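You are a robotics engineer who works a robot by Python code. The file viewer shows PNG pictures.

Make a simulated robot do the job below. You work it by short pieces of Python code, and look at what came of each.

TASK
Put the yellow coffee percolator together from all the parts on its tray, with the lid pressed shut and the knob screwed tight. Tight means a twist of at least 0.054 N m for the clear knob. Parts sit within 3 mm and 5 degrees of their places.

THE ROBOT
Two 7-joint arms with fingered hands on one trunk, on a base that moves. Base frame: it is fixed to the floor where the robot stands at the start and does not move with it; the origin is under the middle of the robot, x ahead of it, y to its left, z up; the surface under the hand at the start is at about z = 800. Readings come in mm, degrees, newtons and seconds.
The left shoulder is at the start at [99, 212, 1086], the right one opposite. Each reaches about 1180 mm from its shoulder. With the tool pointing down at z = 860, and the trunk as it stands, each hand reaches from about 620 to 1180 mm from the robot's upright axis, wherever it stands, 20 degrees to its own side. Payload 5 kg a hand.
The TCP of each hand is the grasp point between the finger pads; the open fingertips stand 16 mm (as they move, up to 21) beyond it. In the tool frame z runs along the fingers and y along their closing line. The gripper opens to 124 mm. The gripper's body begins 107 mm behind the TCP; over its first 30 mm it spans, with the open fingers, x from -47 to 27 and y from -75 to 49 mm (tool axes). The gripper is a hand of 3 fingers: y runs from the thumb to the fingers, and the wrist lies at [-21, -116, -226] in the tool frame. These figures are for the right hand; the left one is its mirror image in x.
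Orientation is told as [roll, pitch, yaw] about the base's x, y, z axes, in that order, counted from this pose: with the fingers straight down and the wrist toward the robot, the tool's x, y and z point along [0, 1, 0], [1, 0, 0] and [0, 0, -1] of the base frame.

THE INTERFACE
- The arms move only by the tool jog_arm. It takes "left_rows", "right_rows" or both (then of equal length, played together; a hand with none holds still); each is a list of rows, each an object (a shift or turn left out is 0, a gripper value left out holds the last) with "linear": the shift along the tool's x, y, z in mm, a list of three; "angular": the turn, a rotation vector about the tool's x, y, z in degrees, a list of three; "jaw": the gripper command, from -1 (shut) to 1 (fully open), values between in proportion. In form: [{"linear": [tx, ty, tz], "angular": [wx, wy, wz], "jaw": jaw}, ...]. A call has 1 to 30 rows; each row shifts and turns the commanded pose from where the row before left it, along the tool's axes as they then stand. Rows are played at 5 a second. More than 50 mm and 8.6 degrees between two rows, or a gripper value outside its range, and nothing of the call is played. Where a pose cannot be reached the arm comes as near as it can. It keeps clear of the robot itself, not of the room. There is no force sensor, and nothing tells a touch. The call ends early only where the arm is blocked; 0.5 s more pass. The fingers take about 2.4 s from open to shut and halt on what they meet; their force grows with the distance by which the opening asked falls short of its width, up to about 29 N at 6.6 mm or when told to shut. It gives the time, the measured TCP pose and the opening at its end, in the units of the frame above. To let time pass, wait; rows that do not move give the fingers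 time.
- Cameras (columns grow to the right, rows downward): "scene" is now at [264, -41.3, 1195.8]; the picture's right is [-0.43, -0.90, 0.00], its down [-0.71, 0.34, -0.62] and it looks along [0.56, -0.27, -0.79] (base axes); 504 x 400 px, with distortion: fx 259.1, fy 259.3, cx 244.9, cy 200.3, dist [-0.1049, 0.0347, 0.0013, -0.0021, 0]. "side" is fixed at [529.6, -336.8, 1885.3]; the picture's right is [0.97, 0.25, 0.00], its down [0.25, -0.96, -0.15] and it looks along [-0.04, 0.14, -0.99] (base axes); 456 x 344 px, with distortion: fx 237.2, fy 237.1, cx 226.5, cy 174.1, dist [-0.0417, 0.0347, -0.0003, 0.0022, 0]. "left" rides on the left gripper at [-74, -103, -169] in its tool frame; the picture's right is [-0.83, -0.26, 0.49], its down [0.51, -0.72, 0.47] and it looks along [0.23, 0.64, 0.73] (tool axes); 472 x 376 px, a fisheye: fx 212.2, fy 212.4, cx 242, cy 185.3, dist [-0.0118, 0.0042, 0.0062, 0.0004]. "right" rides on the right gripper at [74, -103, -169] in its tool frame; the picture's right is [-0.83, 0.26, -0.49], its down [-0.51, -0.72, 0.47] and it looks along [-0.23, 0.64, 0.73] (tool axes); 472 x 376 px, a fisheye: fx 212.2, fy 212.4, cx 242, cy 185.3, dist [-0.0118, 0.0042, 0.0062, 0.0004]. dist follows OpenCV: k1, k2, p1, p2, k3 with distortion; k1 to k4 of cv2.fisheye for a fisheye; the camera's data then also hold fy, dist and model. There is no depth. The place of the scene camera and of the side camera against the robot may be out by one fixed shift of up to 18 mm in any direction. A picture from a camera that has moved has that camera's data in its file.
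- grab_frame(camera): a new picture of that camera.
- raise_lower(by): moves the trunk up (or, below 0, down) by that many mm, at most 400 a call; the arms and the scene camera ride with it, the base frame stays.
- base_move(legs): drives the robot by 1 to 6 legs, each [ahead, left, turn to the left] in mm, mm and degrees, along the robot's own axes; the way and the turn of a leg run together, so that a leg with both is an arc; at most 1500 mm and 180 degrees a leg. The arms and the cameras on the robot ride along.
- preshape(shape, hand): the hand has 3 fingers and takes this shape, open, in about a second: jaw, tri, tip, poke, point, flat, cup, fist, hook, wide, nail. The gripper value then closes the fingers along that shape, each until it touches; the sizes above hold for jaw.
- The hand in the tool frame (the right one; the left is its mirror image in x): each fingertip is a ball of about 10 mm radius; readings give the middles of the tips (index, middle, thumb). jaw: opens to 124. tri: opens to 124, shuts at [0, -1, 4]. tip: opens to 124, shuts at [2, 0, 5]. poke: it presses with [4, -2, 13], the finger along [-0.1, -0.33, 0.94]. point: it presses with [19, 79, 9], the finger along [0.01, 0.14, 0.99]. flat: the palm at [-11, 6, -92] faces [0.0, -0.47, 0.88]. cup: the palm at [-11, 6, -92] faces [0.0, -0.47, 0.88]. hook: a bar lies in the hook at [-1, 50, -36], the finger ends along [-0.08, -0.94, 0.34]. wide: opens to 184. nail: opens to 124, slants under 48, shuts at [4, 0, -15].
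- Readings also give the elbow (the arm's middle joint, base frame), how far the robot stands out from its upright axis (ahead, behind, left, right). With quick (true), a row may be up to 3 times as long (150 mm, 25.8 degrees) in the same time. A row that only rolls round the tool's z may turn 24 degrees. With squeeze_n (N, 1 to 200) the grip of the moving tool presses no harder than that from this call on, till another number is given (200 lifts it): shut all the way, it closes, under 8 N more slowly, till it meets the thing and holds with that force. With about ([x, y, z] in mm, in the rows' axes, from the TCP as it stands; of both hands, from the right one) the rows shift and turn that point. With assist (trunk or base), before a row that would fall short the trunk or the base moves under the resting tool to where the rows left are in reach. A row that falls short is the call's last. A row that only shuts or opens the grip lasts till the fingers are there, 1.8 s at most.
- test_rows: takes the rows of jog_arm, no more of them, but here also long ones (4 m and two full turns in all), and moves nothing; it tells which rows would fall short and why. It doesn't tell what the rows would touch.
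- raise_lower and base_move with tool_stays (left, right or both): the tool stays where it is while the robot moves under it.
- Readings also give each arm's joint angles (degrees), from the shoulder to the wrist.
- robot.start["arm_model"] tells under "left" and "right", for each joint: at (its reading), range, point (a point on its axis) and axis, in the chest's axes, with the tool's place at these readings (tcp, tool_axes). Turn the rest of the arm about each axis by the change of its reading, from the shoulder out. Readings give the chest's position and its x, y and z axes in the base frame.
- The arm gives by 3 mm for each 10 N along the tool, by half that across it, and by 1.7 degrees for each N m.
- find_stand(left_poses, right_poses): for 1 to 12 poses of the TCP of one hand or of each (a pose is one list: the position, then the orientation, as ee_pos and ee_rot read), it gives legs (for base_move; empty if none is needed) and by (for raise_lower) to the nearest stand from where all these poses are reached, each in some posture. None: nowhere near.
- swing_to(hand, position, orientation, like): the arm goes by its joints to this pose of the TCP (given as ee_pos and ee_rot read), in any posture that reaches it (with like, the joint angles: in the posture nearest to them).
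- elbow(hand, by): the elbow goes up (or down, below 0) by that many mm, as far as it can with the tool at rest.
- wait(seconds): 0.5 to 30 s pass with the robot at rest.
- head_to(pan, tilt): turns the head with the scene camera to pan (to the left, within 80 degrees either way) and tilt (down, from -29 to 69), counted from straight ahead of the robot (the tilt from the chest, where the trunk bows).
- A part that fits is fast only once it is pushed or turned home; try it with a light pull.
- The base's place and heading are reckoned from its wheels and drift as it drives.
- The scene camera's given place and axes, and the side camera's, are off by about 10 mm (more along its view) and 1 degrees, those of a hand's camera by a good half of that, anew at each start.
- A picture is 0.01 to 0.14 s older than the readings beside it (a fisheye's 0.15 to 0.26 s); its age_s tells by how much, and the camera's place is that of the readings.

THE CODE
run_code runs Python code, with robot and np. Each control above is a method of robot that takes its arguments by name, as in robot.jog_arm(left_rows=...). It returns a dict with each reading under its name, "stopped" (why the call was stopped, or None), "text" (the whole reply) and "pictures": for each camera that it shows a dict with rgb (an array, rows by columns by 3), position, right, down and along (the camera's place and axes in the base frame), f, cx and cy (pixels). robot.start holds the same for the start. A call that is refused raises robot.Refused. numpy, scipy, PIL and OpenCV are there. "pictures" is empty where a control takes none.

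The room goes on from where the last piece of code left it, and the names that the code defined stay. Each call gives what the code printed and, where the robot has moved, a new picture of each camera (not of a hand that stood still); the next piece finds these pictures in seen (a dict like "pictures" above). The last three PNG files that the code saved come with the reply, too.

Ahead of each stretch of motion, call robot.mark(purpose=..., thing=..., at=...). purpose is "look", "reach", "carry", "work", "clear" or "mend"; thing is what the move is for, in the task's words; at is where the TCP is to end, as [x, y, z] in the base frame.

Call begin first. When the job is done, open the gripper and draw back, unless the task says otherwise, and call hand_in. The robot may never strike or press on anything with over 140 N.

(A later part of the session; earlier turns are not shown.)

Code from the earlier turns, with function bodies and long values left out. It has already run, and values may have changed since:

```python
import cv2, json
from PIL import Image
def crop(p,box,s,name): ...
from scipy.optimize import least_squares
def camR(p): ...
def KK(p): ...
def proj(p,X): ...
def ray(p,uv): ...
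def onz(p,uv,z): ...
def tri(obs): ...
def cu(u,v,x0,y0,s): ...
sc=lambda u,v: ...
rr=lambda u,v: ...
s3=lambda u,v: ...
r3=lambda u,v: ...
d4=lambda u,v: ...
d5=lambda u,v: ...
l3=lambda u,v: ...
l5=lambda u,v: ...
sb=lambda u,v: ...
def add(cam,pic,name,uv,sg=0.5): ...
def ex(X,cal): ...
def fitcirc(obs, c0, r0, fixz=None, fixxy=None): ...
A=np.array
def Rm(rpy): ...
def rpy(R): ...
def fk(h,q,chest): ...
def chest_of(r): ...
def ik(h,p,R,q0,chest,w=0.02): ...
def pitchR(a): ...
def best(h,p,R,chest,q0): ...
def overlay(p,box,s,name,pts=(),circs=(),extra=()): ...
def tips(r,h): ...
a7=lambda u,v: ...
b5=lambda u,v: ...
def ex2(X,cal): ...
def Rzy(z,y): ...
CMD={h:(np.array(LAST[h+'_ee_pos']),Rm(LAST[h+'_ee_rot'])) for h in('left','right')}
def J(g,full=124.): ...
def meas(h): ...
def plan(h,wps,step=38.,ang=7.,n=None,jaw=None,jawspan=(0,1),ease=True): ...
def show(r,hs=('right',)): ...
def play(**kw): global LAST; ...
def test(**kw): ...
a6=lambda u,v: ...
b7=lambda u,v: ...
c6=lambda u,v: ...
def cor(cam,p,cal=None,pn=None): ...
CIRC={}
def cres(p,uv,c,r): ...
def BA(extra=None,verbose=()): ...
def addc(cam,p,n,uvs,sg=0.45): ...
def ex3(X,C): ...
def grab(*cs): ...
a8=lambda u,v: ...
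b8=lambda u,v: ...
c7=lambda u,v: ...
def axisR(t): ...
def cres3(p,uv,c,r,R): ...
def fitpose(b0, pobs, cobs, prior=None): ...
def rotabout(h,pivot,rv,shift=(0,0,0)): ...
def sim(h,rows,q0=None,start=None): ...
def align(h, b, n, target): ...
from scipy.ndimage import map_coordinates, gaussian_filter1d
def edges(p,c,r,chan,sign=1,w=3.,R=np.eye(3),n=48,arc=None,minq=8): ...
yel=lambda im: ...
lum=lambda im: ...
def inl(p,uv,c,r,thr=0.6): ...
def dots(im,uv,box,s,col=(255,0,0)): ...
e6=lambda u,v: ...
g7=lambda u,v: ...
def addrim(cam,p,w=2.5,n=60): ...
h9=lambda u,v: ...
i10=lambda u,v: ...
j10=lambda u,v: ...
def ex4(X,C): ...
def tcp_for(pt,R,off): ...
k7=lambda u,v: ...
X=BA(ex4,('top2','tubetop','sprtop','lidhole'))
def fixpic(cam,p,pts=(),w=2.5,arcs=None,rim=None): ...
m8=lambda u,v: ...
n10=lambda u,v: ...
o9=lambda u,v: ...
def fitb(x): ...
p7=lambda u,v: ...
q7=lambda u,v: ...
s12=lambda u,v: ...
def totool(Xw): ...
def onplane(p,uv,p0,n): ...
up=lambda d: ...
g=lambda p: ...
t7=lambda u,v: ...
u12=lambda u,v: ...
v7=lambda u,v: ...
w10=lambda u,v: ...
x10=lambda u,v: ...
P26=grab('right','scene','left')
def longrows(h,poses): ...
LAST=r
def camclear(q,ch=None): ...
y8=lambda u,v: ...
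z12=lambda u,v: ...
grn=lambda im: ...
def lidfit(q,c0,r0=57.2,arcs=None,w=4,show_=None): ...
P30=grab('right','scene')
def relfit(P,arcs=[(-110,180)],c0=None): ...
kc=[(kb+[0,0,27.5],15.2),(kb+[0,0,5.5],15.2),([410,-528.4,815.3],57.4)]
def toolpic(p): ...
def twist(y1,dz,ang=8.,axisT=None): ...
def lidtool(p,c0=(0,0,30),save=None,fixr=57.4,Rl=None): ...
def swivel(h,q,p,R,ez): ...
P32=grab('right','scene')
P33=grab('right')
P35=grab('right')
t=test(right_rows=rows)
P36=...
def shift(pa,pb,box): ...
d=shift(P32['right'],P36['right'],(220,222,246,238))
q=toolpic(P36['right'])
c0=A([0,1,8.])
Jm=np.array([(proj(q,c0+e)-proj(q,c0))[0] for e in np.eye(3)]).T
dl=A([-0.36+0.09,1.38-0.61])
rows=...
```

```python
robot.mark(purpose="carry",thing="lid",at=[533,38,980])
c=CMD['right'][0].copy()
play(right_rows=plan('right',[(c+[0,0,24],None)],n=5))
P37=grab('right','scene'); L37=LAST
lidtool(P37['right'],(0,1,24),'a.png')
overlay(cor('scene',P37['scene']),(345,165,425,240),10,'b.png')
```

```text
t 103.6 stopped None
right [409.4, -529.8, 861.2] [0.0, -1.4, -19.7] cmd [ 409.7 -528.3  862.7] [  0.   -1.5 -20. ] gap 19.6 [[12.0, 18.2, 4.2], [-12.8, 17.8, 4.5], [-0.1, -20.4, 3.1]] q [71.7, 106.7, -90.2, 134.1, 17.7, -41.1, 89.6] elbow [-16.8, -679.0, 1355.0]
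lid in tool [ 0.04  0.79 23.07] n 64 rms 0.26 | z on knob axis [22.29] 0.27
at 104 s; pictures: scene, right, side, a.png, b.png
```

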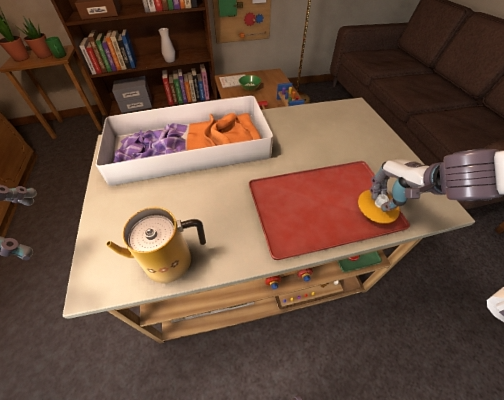

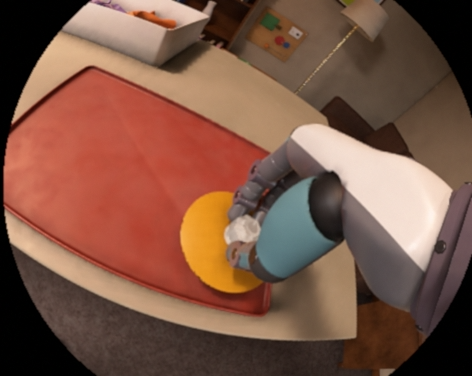

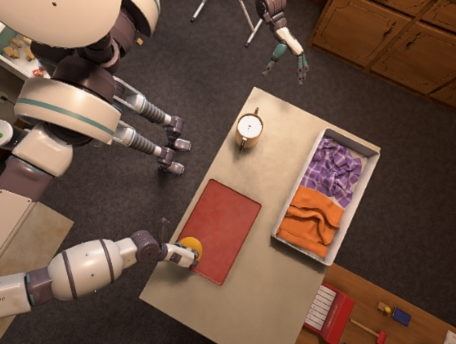

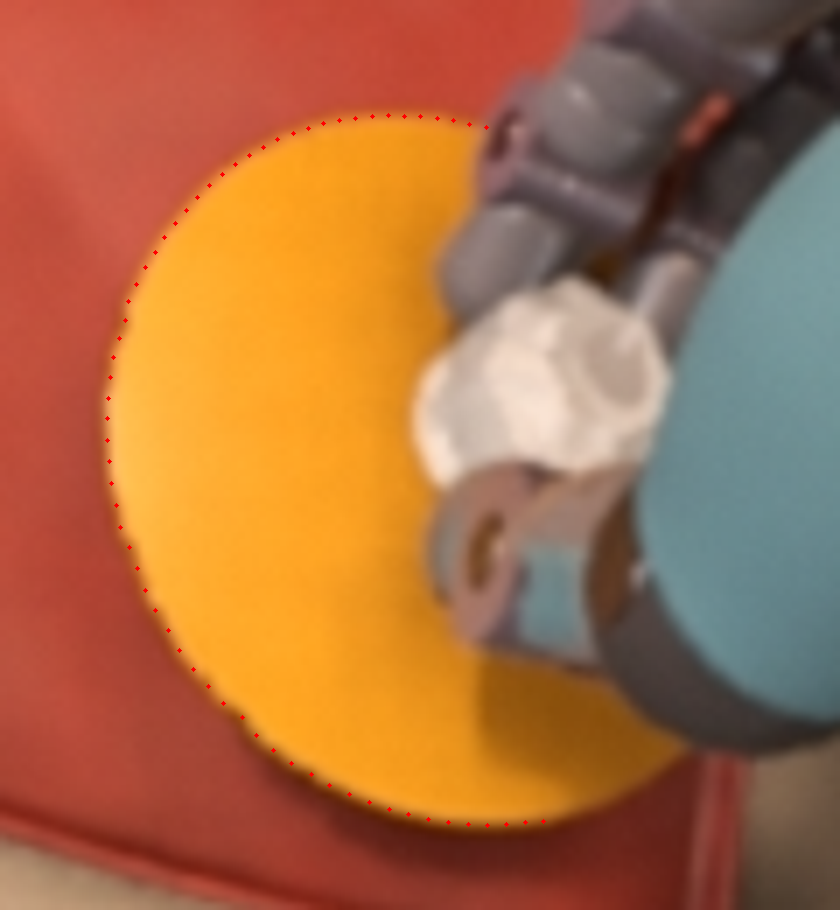

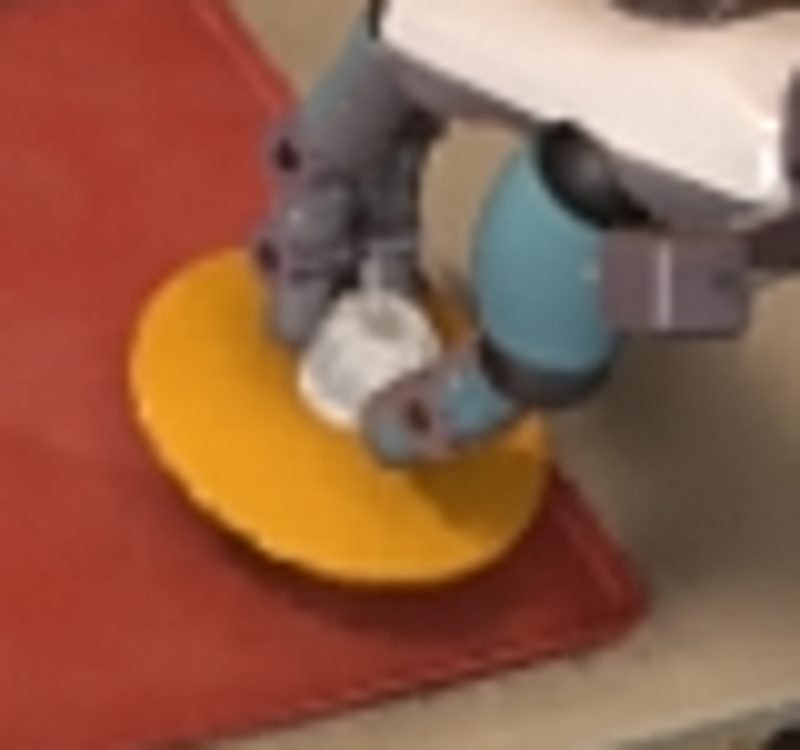

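```python
lT=A([0.,0.8,23.1]); Rp=Rm([0,-1.5,110]); pp=tcp_for([*CIRC['pot'][:2],976],Rp,lT)+[-0.5,1.0,0]; print(pp)
rows=plan('right',[([450,-390,955],[0,-1.5,25]),([515,-100,1014],[0,-1.5,85]),([531,15,1010],[0,-1.5,107]),(pp,Rp)],step=32,ang=7)
print(len(rows)); t=test(right_rows=rows)
if 'every row' in t:
    play(right_rows=rows); print(camclear(A(LAST['right_joint angles'])))
    P38=grab('right','scene','left'); L38=LAST
    lidtool(P38['right'],(0,1,23))
    pT,RT=meas('right'); bb=pT+RT@lT; print(bb)
    Q={'right':cor('right',P38['right']),'scene':fixpic('scene',P38['scene'],[(X['spout'],n10(131,784))],arcs=[(150,190)]),'left':fixpic('left',P38['left'],[(X['spout'],o9(120,610))],arcs=[(40,140)])}
    cs=[(CIRC['pot'][:3],CIRC['pot'][3]),(bb,57.4)]
    overlay(Q['right'],(150,170,300,330),7,'a.png',circs=cs)
    overlay(Q['scene'],(95,175,195,265),10,'b.png',circs=cs)
    overlay(Q['left'],(310,220,420,320),10,'c.png',circs=cs)
```

```text
[533.35  37.8  999.07]
22
every row is in reach
right fingertips at the last pose, as now bent (base frame): [[516.0, 50.0, 994.0], [539.0, 58.0, 994.0], [540.0, 18.0, 994.0]]
t 108.5 stopped None
right [532.6, 38.1, 997.7] [0.1, -1.4, 110.0] cmd [533.3  37.8 999.1] [ -0.   -1.5 110. ] gap 18.7 [[12.7, 17.4, 4.3], [-12.7, 18.8, 3.9], [-0.1, -20.4, 3.1]] q [78.2, 32.5, -56.3, 114.8, 91.9, -82.6, -37.5] elbow [416.1, -441.9, 1063.2]
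(87, -69)
lid in tool [-0.65  1.74 22.64] n 58 rms 0.6 | z on knob axis [21.02] 0.72
[532.1   39.37 974.63]
scene 6 [-0.01  0.   -0.   -0.12 -0.46  0.05] 1.9
left 16 [ 0.12  0.08 -0.07 -0.6   0.88 -0.14] 6.9
at 109 s; pictures: scene, right, side, a.png, b.png, c.png
```

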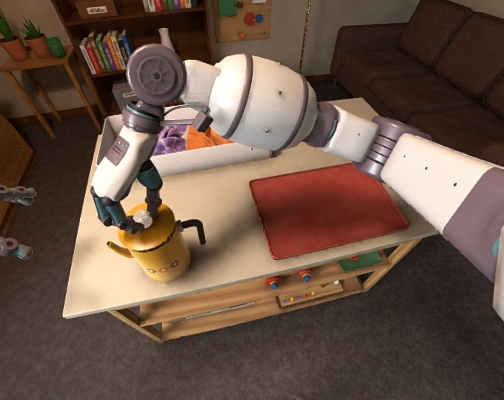

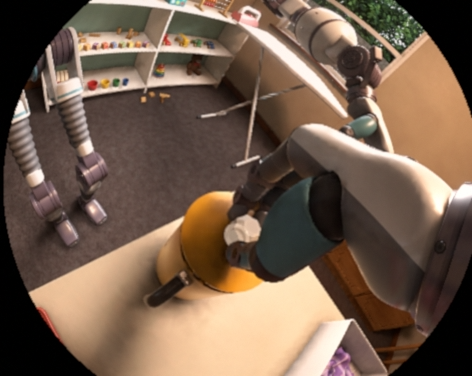

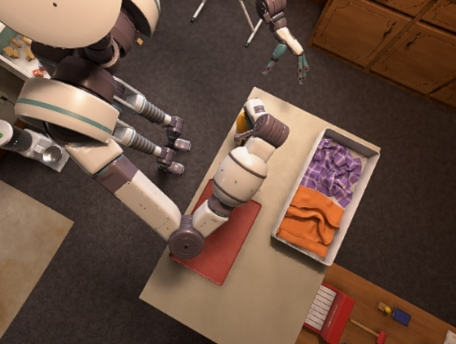

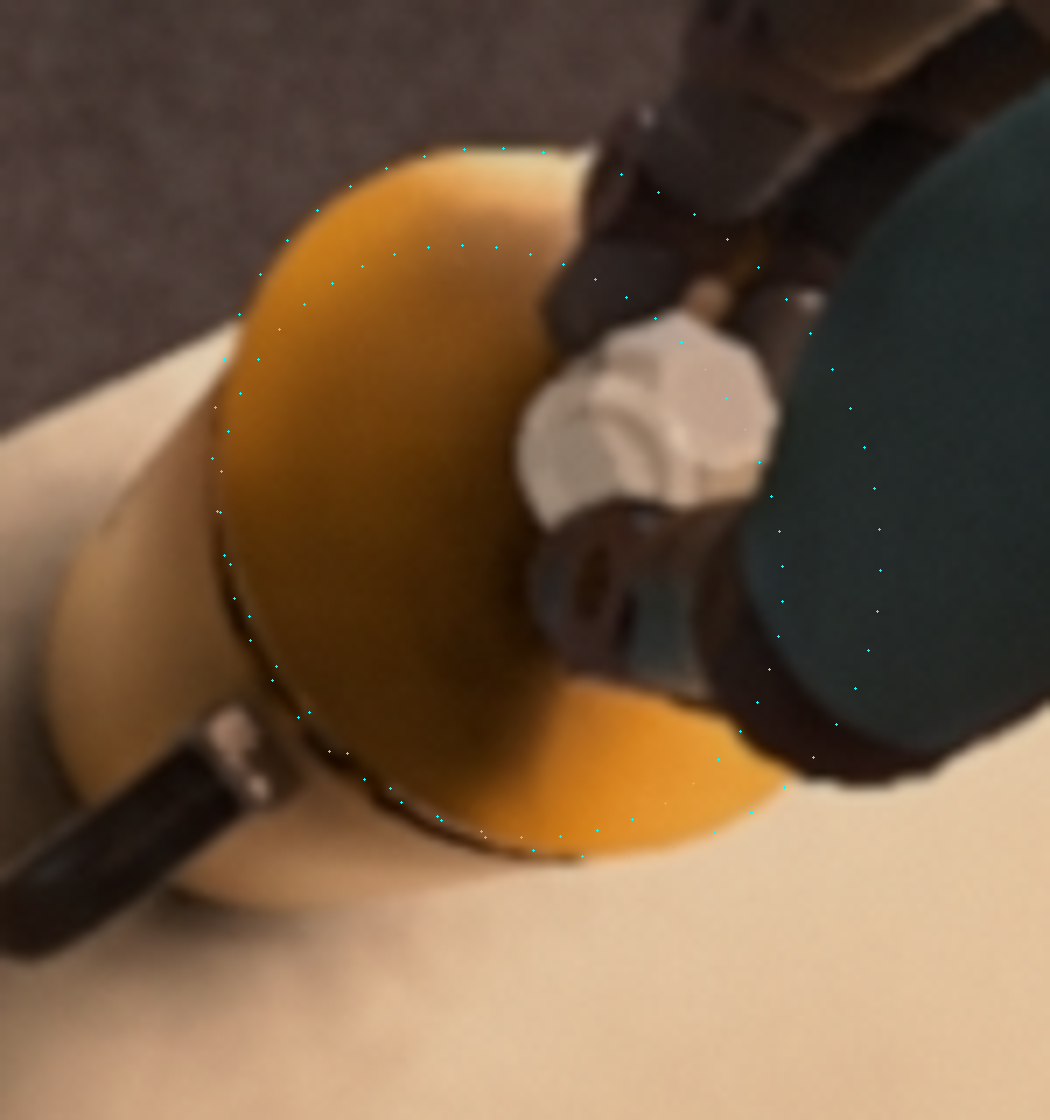

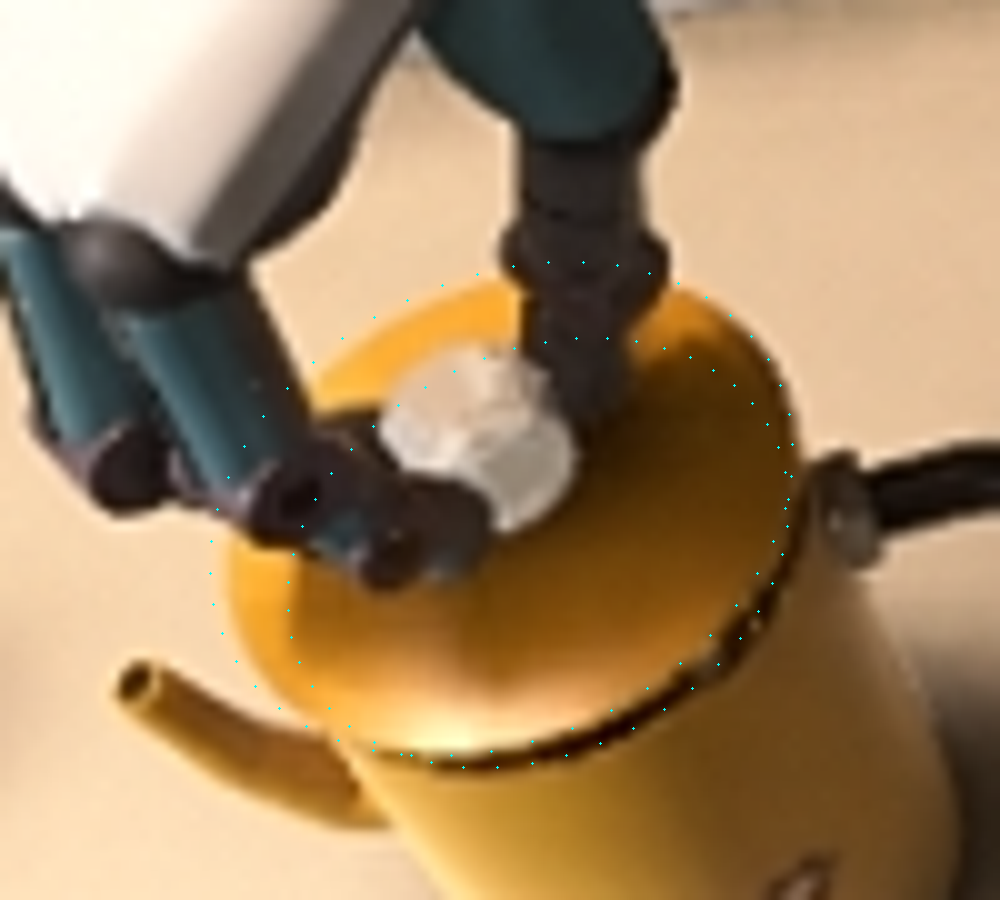

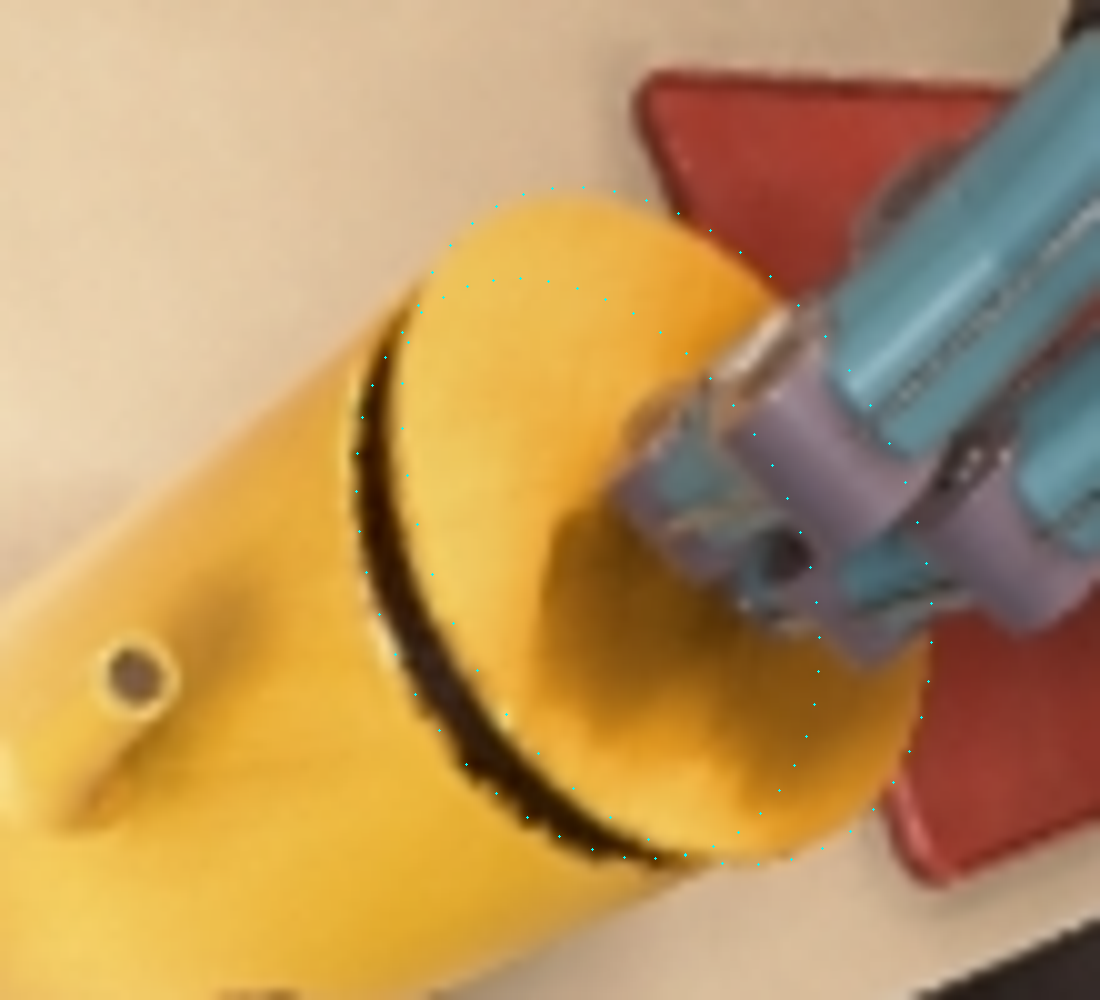

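```python
def track(pa,pb,box):
    g=lambda p:cv2.GaussianBlur(p['rgb'].astype(np.float32).mean(axis=2),(0,0),.6)
    a,b=g(pa),g(pb); x0,y0,x1,y1=box; yy,xx=np.mgrid[y0:y1,x0:x1]
    s=least_squares(lambda x:(map_coordinates(b,[yy+x[1],xx+x[0]],order=3)*x[2]+x[3]-a[y0:y1,x0:x1]).ravel(),[0.1,0.1,1,0],loss='soft_l1',f_scale=5,x_scale=[1,1,.1,10]); return s.x[:2]
def potpic(cam,p):
    """picture pose tied to the pot: spout tip tracked from the reference pictures"""
    ref=P26[cam]; q0=cor(cam,ref); u0=proj(q0,X['spout'])[0]; c=u0.round().astype(int)
    d=track(ref,p,(c[0]-6,c[1]-6,c[0]+7,c[1]+7)); print(cam,'spout moved px',d)
    return fixpic(cam,p,[(X['spout'],u0+d)],rim=np.zeros((0,2)))
Q['scene']=potpic('scene',P38['scene']); Q['left']=potpic('left',P38['left'])
cob=[(Q['scene'],[w10(*t) for t in [(229,570),(240,630),(290,700),(320,380),(400,315),(490,278),(700,292),(765,350),(797,440),(790,520),(740,620),(650,700),(550,742),(450,752)]],0,57.2),
(Q['left'],[x10(*t) for t in [(390,400),(415,300),(470,222),(565,190),(660,210),(775,295),(925,680),(895,785),(840,835),(750,862),(660,850),(570,800),(480,690),(410,540)]],0,57.2)]
b,n=fitpose(bb,[],cob,prior=lambda x,R:[x[3]/1,x[4]/1]); print(CIRC['pot'])
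```

```text
scene spout moved px [0.1 0.1]
scene 0 [-0.    0.01 -0.   -0.16 -0.05 -0.08] 0.2
left spout moved px [0.13 0.  ]
left 0 [ 0.11  0.04 -0.07 -0.44  0.79 -0.25] 2.8
base [532.03  37.61 971.94] tilt rx,ry [-0.58  0.18] sd [0.22 0.26 0.3  0.27 0.26] rms 0.4
[533.37  38.12 954.08  51.01]
at 109 s; pictures: none, as the robot has not moved
```

```python
p1,R1=align('right',b,n,[533.3,38.1,967]); print(p1,rpy(R1))
play(right_rows=plan('right',[(p1,R1),(p1+[0,0,-8.5],R1)],n=6))
def lidlook(tag=True,z=958.5):
    P=grab('right','scene','left'); lidtool(P['right'],(0,1,23))
    Q={'scene':potpic('scene',P['scene']),'left':potpic('left',P['left'])}
    cs=[([533.3,38.1,z],57.2)]
    overlay(Q['scene'],(95,175,195,265),10,'b.png',circs=cs); overlay(Q['left'],(310,220,420,320),10,'c.png',circs=cs)
    return P,Q
P39,Q=lidlook(); L39=LAST
```

```text
[534.53  38.02 994.14] [ -0.37  -1.98 110.01]
t 109.9 stopped None
right [534.4, 36.2, 983.9] [-0.3, -1.6, 110.0] cmd [534.5  38.  985.6] [ -0.4  -2.  110. ] gap 18.8 [[12.7, 17.4, 4.3], [-11.8, 18.3, 3.7], [-0.1, -20.4, 3.1]] q [77.1, 32.7, -56.5, 114.4, 91.1, -81.7, -38.8] elbow [409.9, -443.4, 1057.7]
lid in tool [-0.85  2.08 22.72] n 46 rms 0.21 | z on knob axis [20.83] 0.79
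scene spout moved px [0.04 0.06]
scene 0 [ 0.    0.01 -0.   -0.18 -0.01 -0.1 ] 0.2
left spout moved px [0.05 0.08]
left 0 [ 0.1   0.04 -0.07 -0.41  0.72 -0.23] 2.4
at 110 s; pictures: scene, right, side, b.png, c.png
```

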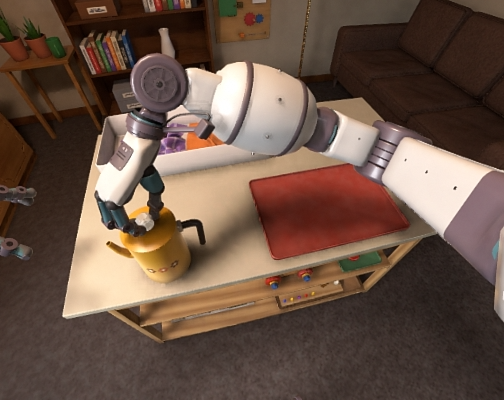

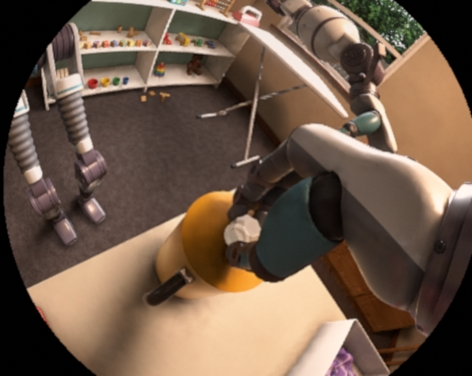

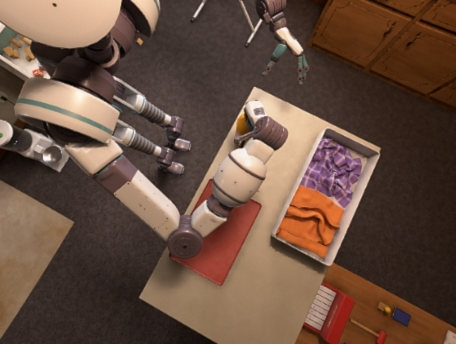

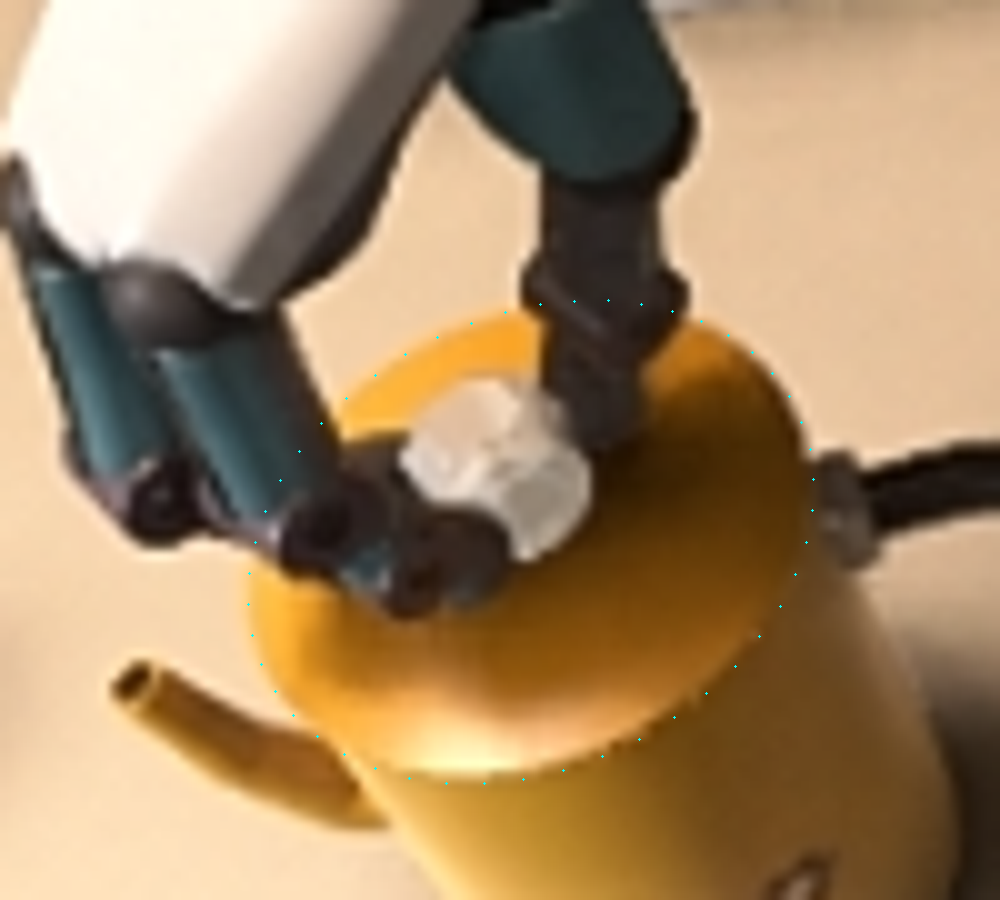

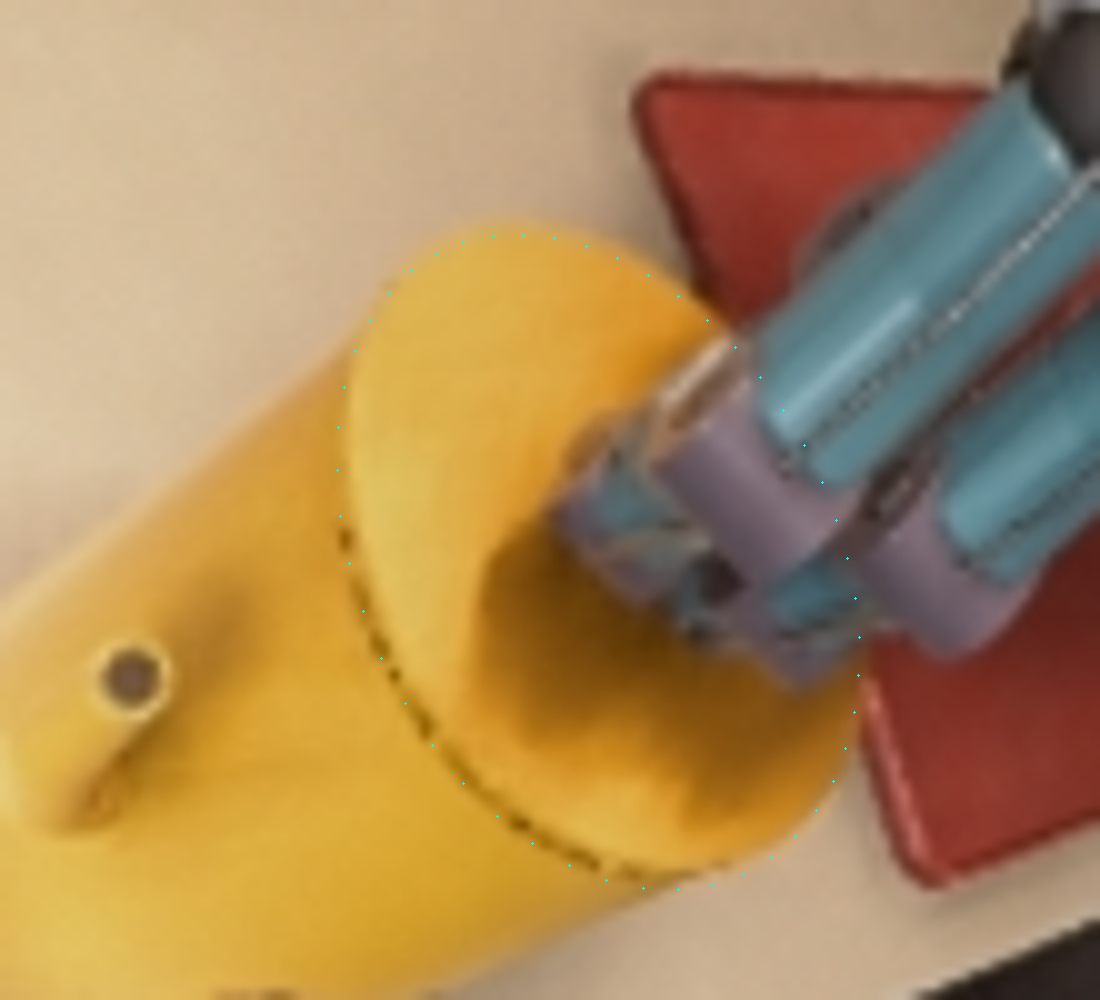

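```python
robot.mark(purpose="work",thing="lid",at=[534.5,38,979])
ZS=CMD['right'][0].copy()
rows=plan('right',[(ZS+[0,0,-10],None)],n=5)+[{},{}]
rows=[dict(w,jaw=-1) for w in rows]
play(right_rows=rows,squeeze_n=29)
P40,Q=lidlook(z=957); L40=LAST
```

```text
t 111.4 stopped None
right [533.6, 36.2, 980.6] [-0.7, -1.9, 110.0] cmd [534.5  38.  975.6] [ -0.4  -2.  110. ] gap 20.2 [[12.7, 17.4, 4.3], [-13.1, 17.9, 3.3], [-0.1, -20.4, 3.1]] q [76.7, 32.8, -56.5, 114.4, 90.8, -81.3, -39.2] elbow [409.3, -445.1, 1056.6]
lid in tool [-1.12  2.11 22.93] n 48 rms 0.23 | z on knob axis [21.45] 1.0
scene spout moved px [-0.04 -0.24]
scene 0 [ 0.    0.    0.   -0.04  0.09 -0.04] 0.1
left spout moved px [ 0.03 -0.75]
left 0 [-0.    0.05 -0.02 -0.32  0.04  0.11] 0.4
at 111 s; pictures: scene, right, side, b.png, c.png
```

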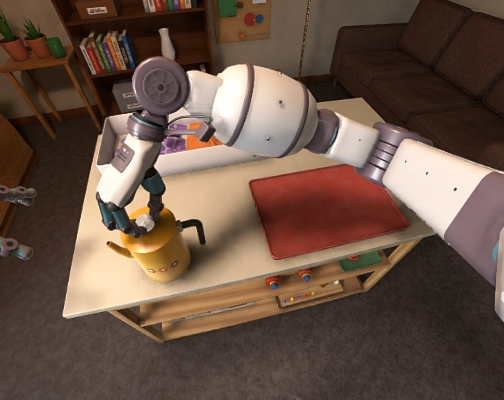

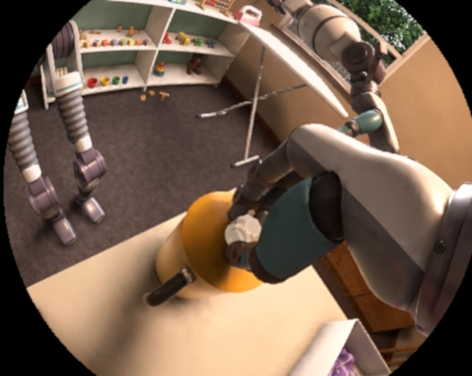

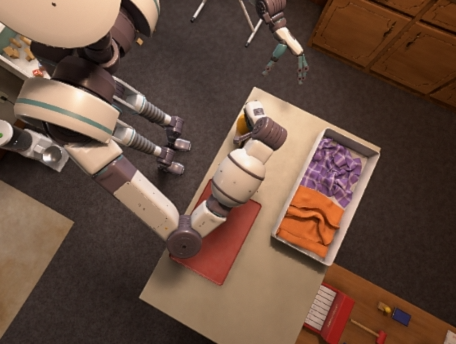

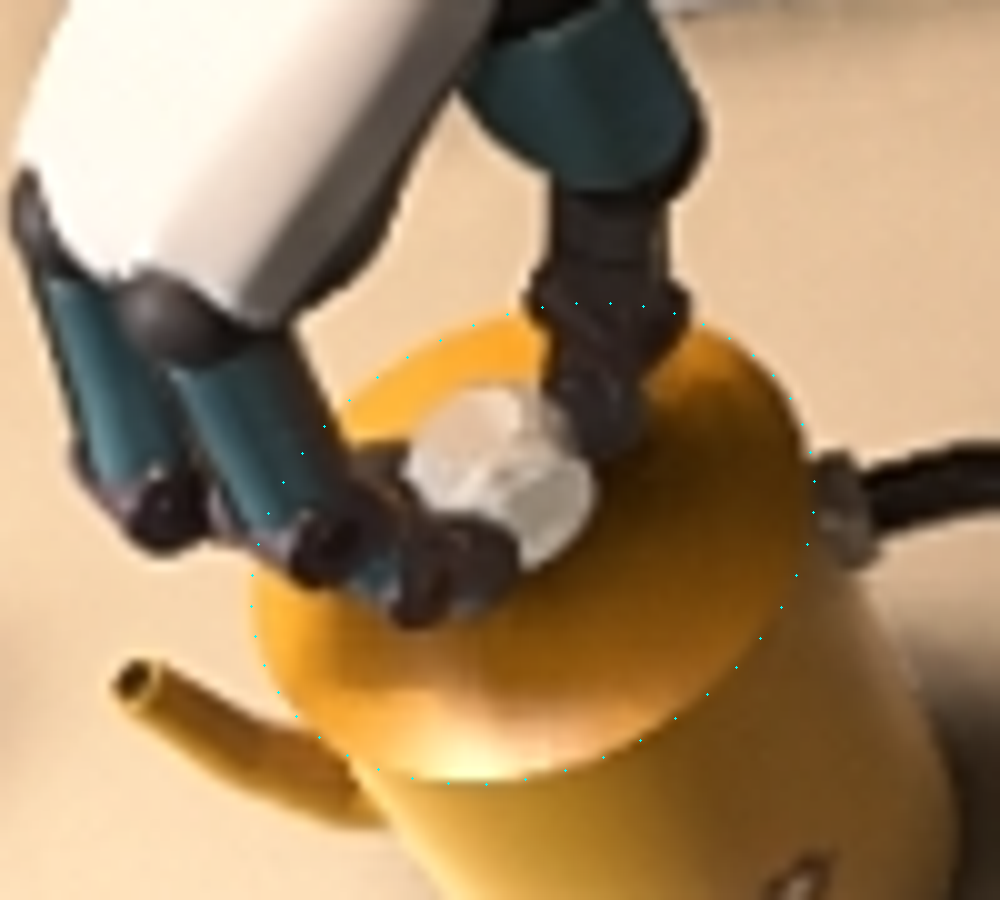

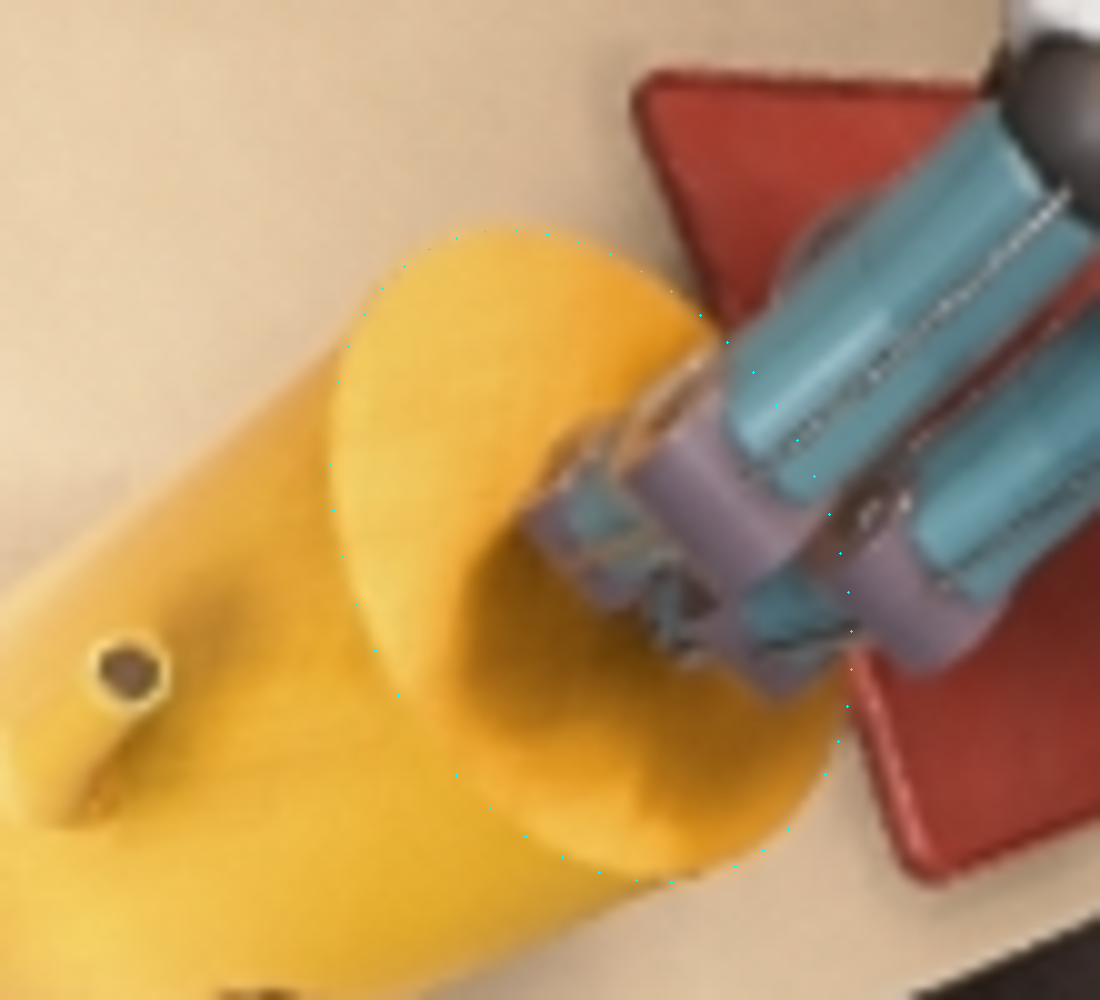

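```python
play(right_rows=plan('right',[(ZS+[0,0,-15],None)],n=3)+[{}])
P41=grab('left','scene','right'); lidtool(P41['right'],(0,1,23))
def lidrel(pa,pb):
    """lid edge and pot shifts between two left-camera pictures, px"""
    sp_=track(pa,pb,(316,280,331,295)); e1=track(pa,pb,(350,237,385,250)); e2=track(pa,pb,(338,255,350,285))
    print('spout',sp_,'lid far edge',e1,'lid near edge',e2)
lidrel(P39['left'],P40['left']); lidrel(P40['left'],P41['left'])
play(right_rows=plan('right',[(ZS+[0,0,-7],None)],n=3))
P42=grab('left','scene','right'); lidtool(P42['right'],(0,1,23)); lidrel(P41['left'],P42['left'])
Image.fromarray(np.hstack([overlay(p['left'],(310,230,405,315),5,None) for p in (P40,P41,P42)])).save('a.png')
```

```text
t 112.3 stopped None
right [535.2, 36.2, 980.4] [-0.8, -2.0, 110.1] cmd [534.5  38.  970.6] [ -0.4  -2.  110. ] gap 20.3 [[12.7, 17.4, 4.3], [-13.1, 17.9, 3.3], [-0.2, -18.6, 2.6]] q [76.5, 32.8, -56.5, 114.4, 90.6, -81.1, -39.4] elbow [406.8, -446.4, 1052.8]
lid in tool [-1.13  2.21 22.71] n 46 rms 0.27 | z on knob axis [21.3] 1.04
spout [-0.35 -0.61] lid far edge [0.07 0.46] lid near edge [-0.99  1.07]
spout [0.03 0.07] lid far edge [0.08 0.12] lid near edge [0.1  0.62]
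t 113.1 stopped None
right [534.1, 37.3, 981.2] [-0.6, -1.8, 109.9] cmd [534.5  38.  978.6] [ -0.4  -2.  110. ] gap 20.2 [[12.7, 17.4, 4.3], [-13.1, 17.9, 3.3], [-0.2, -18.6, 2.6]] q [76.7, 32.7, -56.5, 114.4, 90.8, -81.4, -39.1] elbow [410.8, -445.3, 1053.7]
lid in tool [-1.25  2.27 22.83] n 44 rms 0.23 | z on knob axis [21.43] 1.07
spout [0.41 0.18] lid far edge [0.12 0.06] lid near edge [0.11 0.14]
at 113 s; pictures: scene, side, a.png
```

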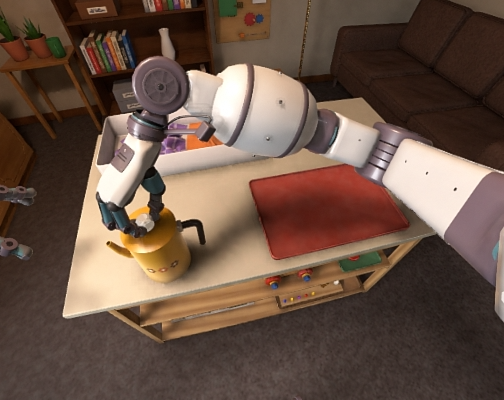

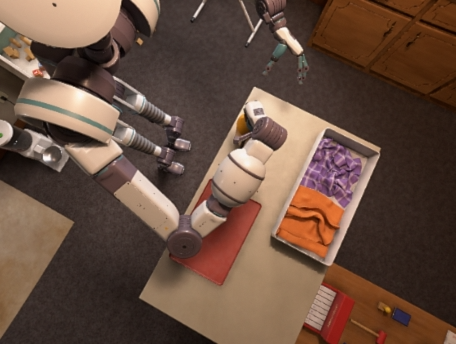

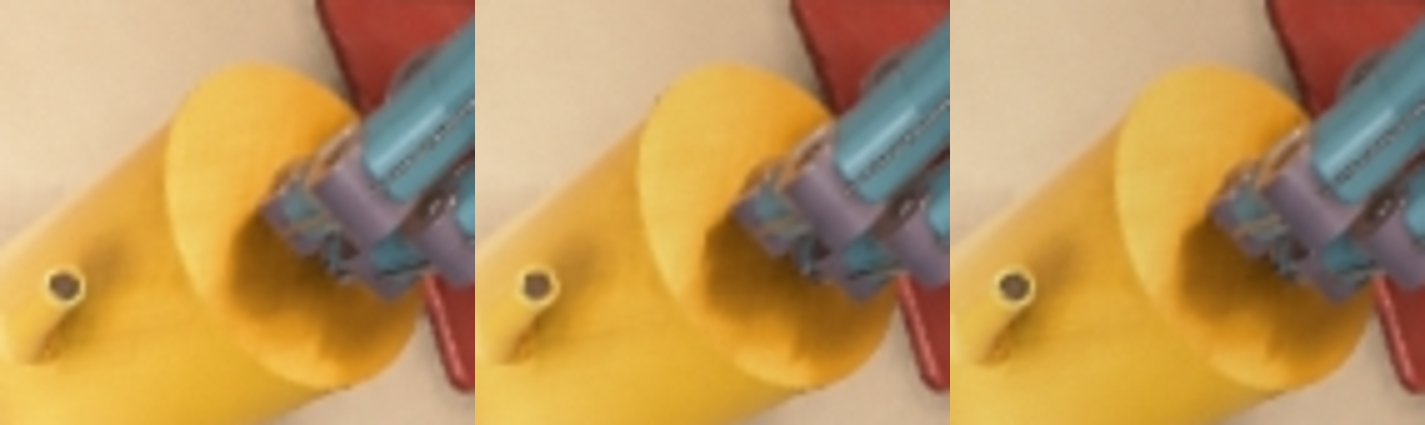

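```python
robot.mark(purpose="work",thing="clear knob",at=[534.5,38,981])
kT=A([-0.3,1.0,23])
def spoutang(P):
    qs=cor('scene',P['scene']); ql=cor('left',P['left']); out=[]
    for cam,q in(('scene',qs),('left',ql)):
        ref=P26[cam]; u0=proj(cor(cam,ref),X['spout'])[0]; c=u0.round().astype(int); T=ref['rgb'][c[1]-4:c[1]+5,c[0]-4:c[0]+5]
        W=P[cam]['rgb'][c[1]-30:c[1]+31,c[0]-30:c[0]+31]; m=cv2.matchTemplate(W,T,cv2.TM_CCOEFF_NORMED); j=np.unravel_index(m.argmax(),m.shape); out.append((q,u0+[j[1]-26,j[0]-26]))
    Xs,res=tri(out); print('spout',Xs,'azimuth',np.degrees(np.arctan2(Xs[1]-38.1,Xs[0]-533.6)).round(1)); return Xs
spoutang(P42)
play(right_rows=twist(98,-0.2,ang=4),squeeze_n=22)
P43=grab('left','scene','right'); spoutang(P43); lidtool(P43['right'],(0,1,23))
Image.fromarray(np.hstack([overlay(p['right'],(140,170,290,330),4,None) for p in (P42,P43)])).save('a.png')
Image.fromarray(np.hstack([overlay(p['scene'],(95,175,215,290),5,None) for p in (P42,P43)])).save('b.png')
```

```text
spout [546.16 124.23 942.24] azimuth 81.7
t 114.5 stopped None
right [533.4, 37.1, 981.1] [-0.6, -1.9, 98.1] cmd [534.1  38.  978.4] [-0.4 -2.  98. ] gap 20.1 [[12.7, 17.4, 4.3], [-12.2, 18.6, 4.2], [-1.2, -19.4, 2.9]] q [75.1, 34.7, -55.7, 118.5, 83.9, -77.2, -27.0] elbow [395.6, -460.9, 1048.3]
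spout [547.1  124.74 941.03] azimuth 81.1
lid in tool [-1.69  2.45 24.49] n 50 rms 0.43 | z on knob axis [23.06] 1.35
at 114 s; pictures: scene, right, side, a.png, b.png
```

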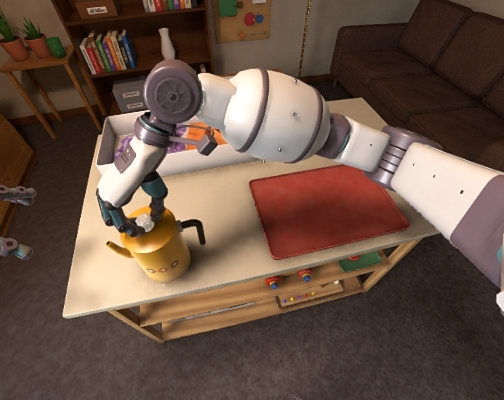

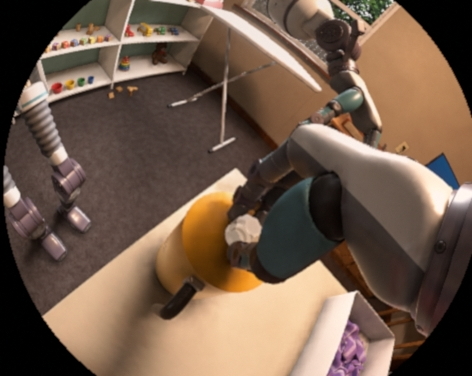

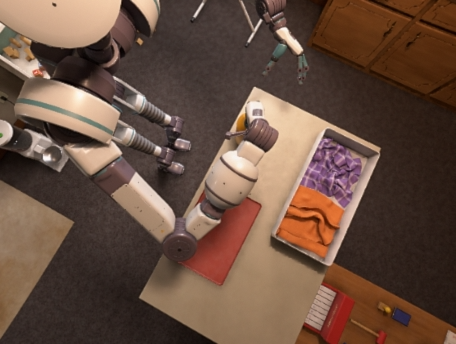

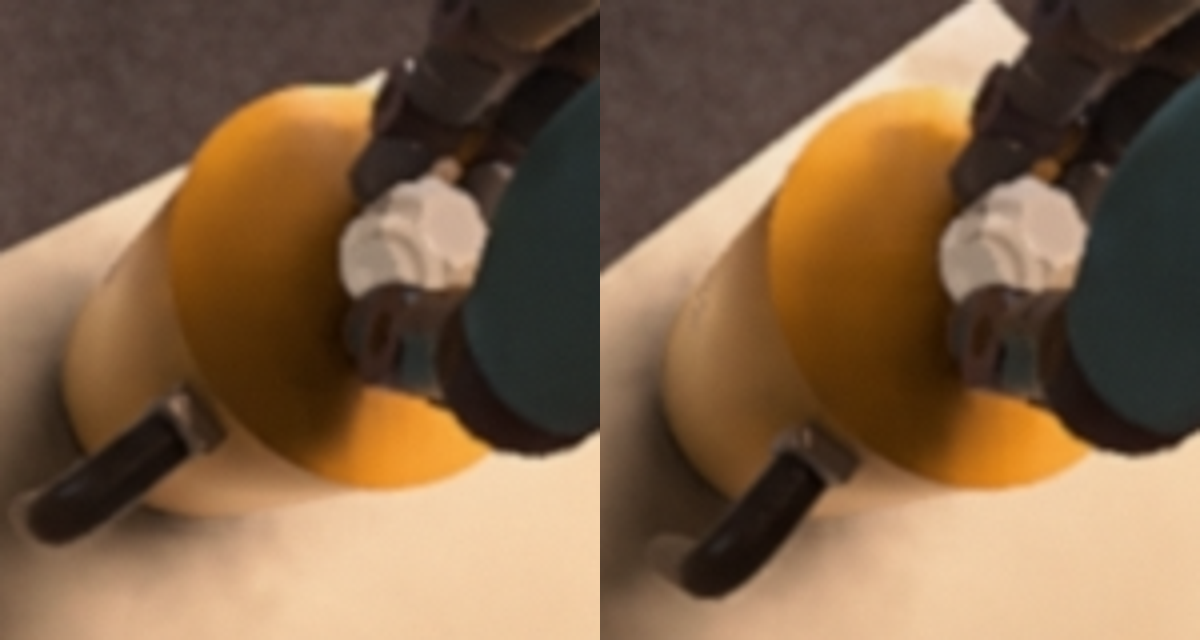

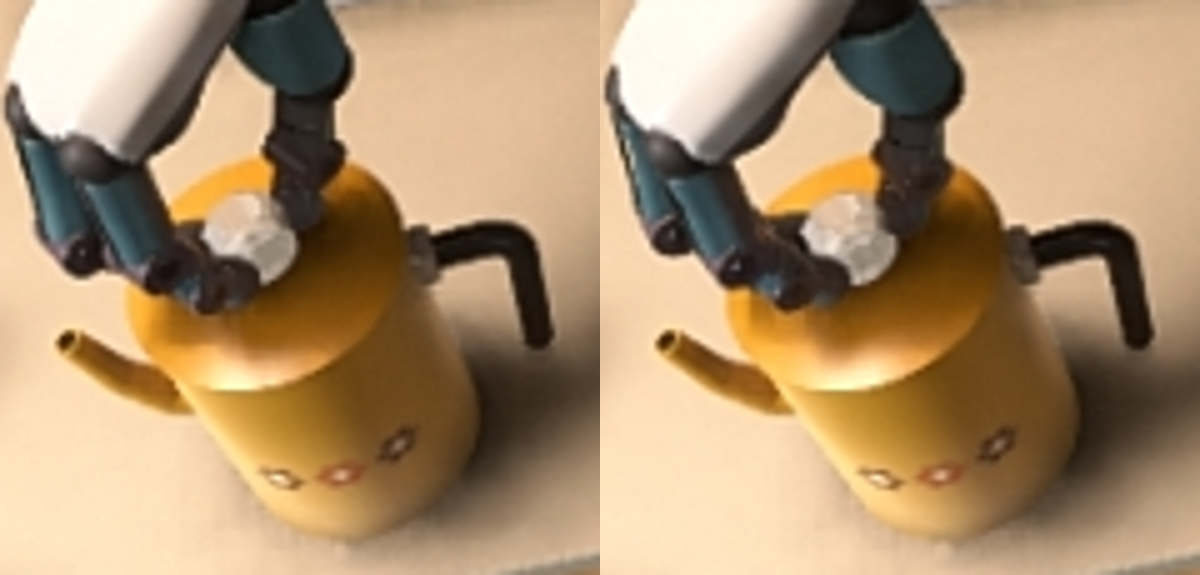

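```python
for q_,el,e in sim('right',twist(0,0))[::2]: print(q_.round(),el.round(),round(e,1),camclear(q_))
PS=[P43]
for y1 in(81,64,47):
    play(right_rows=twist(y1,-0.2,ang=7))
    P=grab('left','scene','right'); PS.append(P); Xs=spoutang(P); lidtool(P['right'],(0,1,23))
    if abs(np.degrees(np.arctan2(Xs[1]-38.1,Xs[0]-533.6))-81.5)>3 or LAST['stopped']: break
Image.fromarray(np.hstack([overlay(toolpic(p['right']),(210,200,270,260),6,None) for p in PS])).save('a.png')
Image.fromarray(np.hstack([overlay(p['scene'],(95,175,215,290),3,None) for p in PS])).save('b.png')
```

```text
[ 74.  35. -56. 119.  81. -76. -23.] [ 392. -463. 1046.] 0.0 (102, -45)
[ 72.  36. -55. 124.  70. -75.  -6.] [ 379. -471. 1037.] 0.0 (110, -18)
[ 70.  36. -54. 129.  58. -77.  11.] [ 371. -468. 1025.] 0.0 (111, 7)
[ 68.  34. -54. 132.  46. -83.  27.] [ 368. -455. 1009.] 0.0 (108, 29)
[ 67.  31. -55. 134.  35. -93.  42.] [ 371. -431.  993.] 0.0 (103, 43)
[  66.   27.  -57.  135.   26. -103.   54.] [ 377. -400.  978.] 0.0 (100, 49)
[  67.   23.  -60.  134.   19. -114.   66.] [ 390. -369.  974.] 0.0 (100, 50)
t 115.6 stopped None
right [534.1, 38.2, 980.7] [-0.7, -2.4, 81.3] cmd [533.6  38.2 978.2] [-0.4 -2.  81. ] gap 20.1 [[12.7, 17.4, 4.3], [-12.5, 20.7, 3.8], [-3.0, -18.8, 3.0]] q [72.7, 36.5, -55.0, 124.0, 72.0, -74.1, -8.4] elbow [379.4, -473.9, 1040.4]
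spout [552.64 124.12 941.56] azimuth 77.5
lid in tool [-2.73  3.13 24.95] n 54 rms 0.42 | z on knob axis [22.95] 2.14
at 116 s; pictures: scene, right, side, a.png, b.png
```

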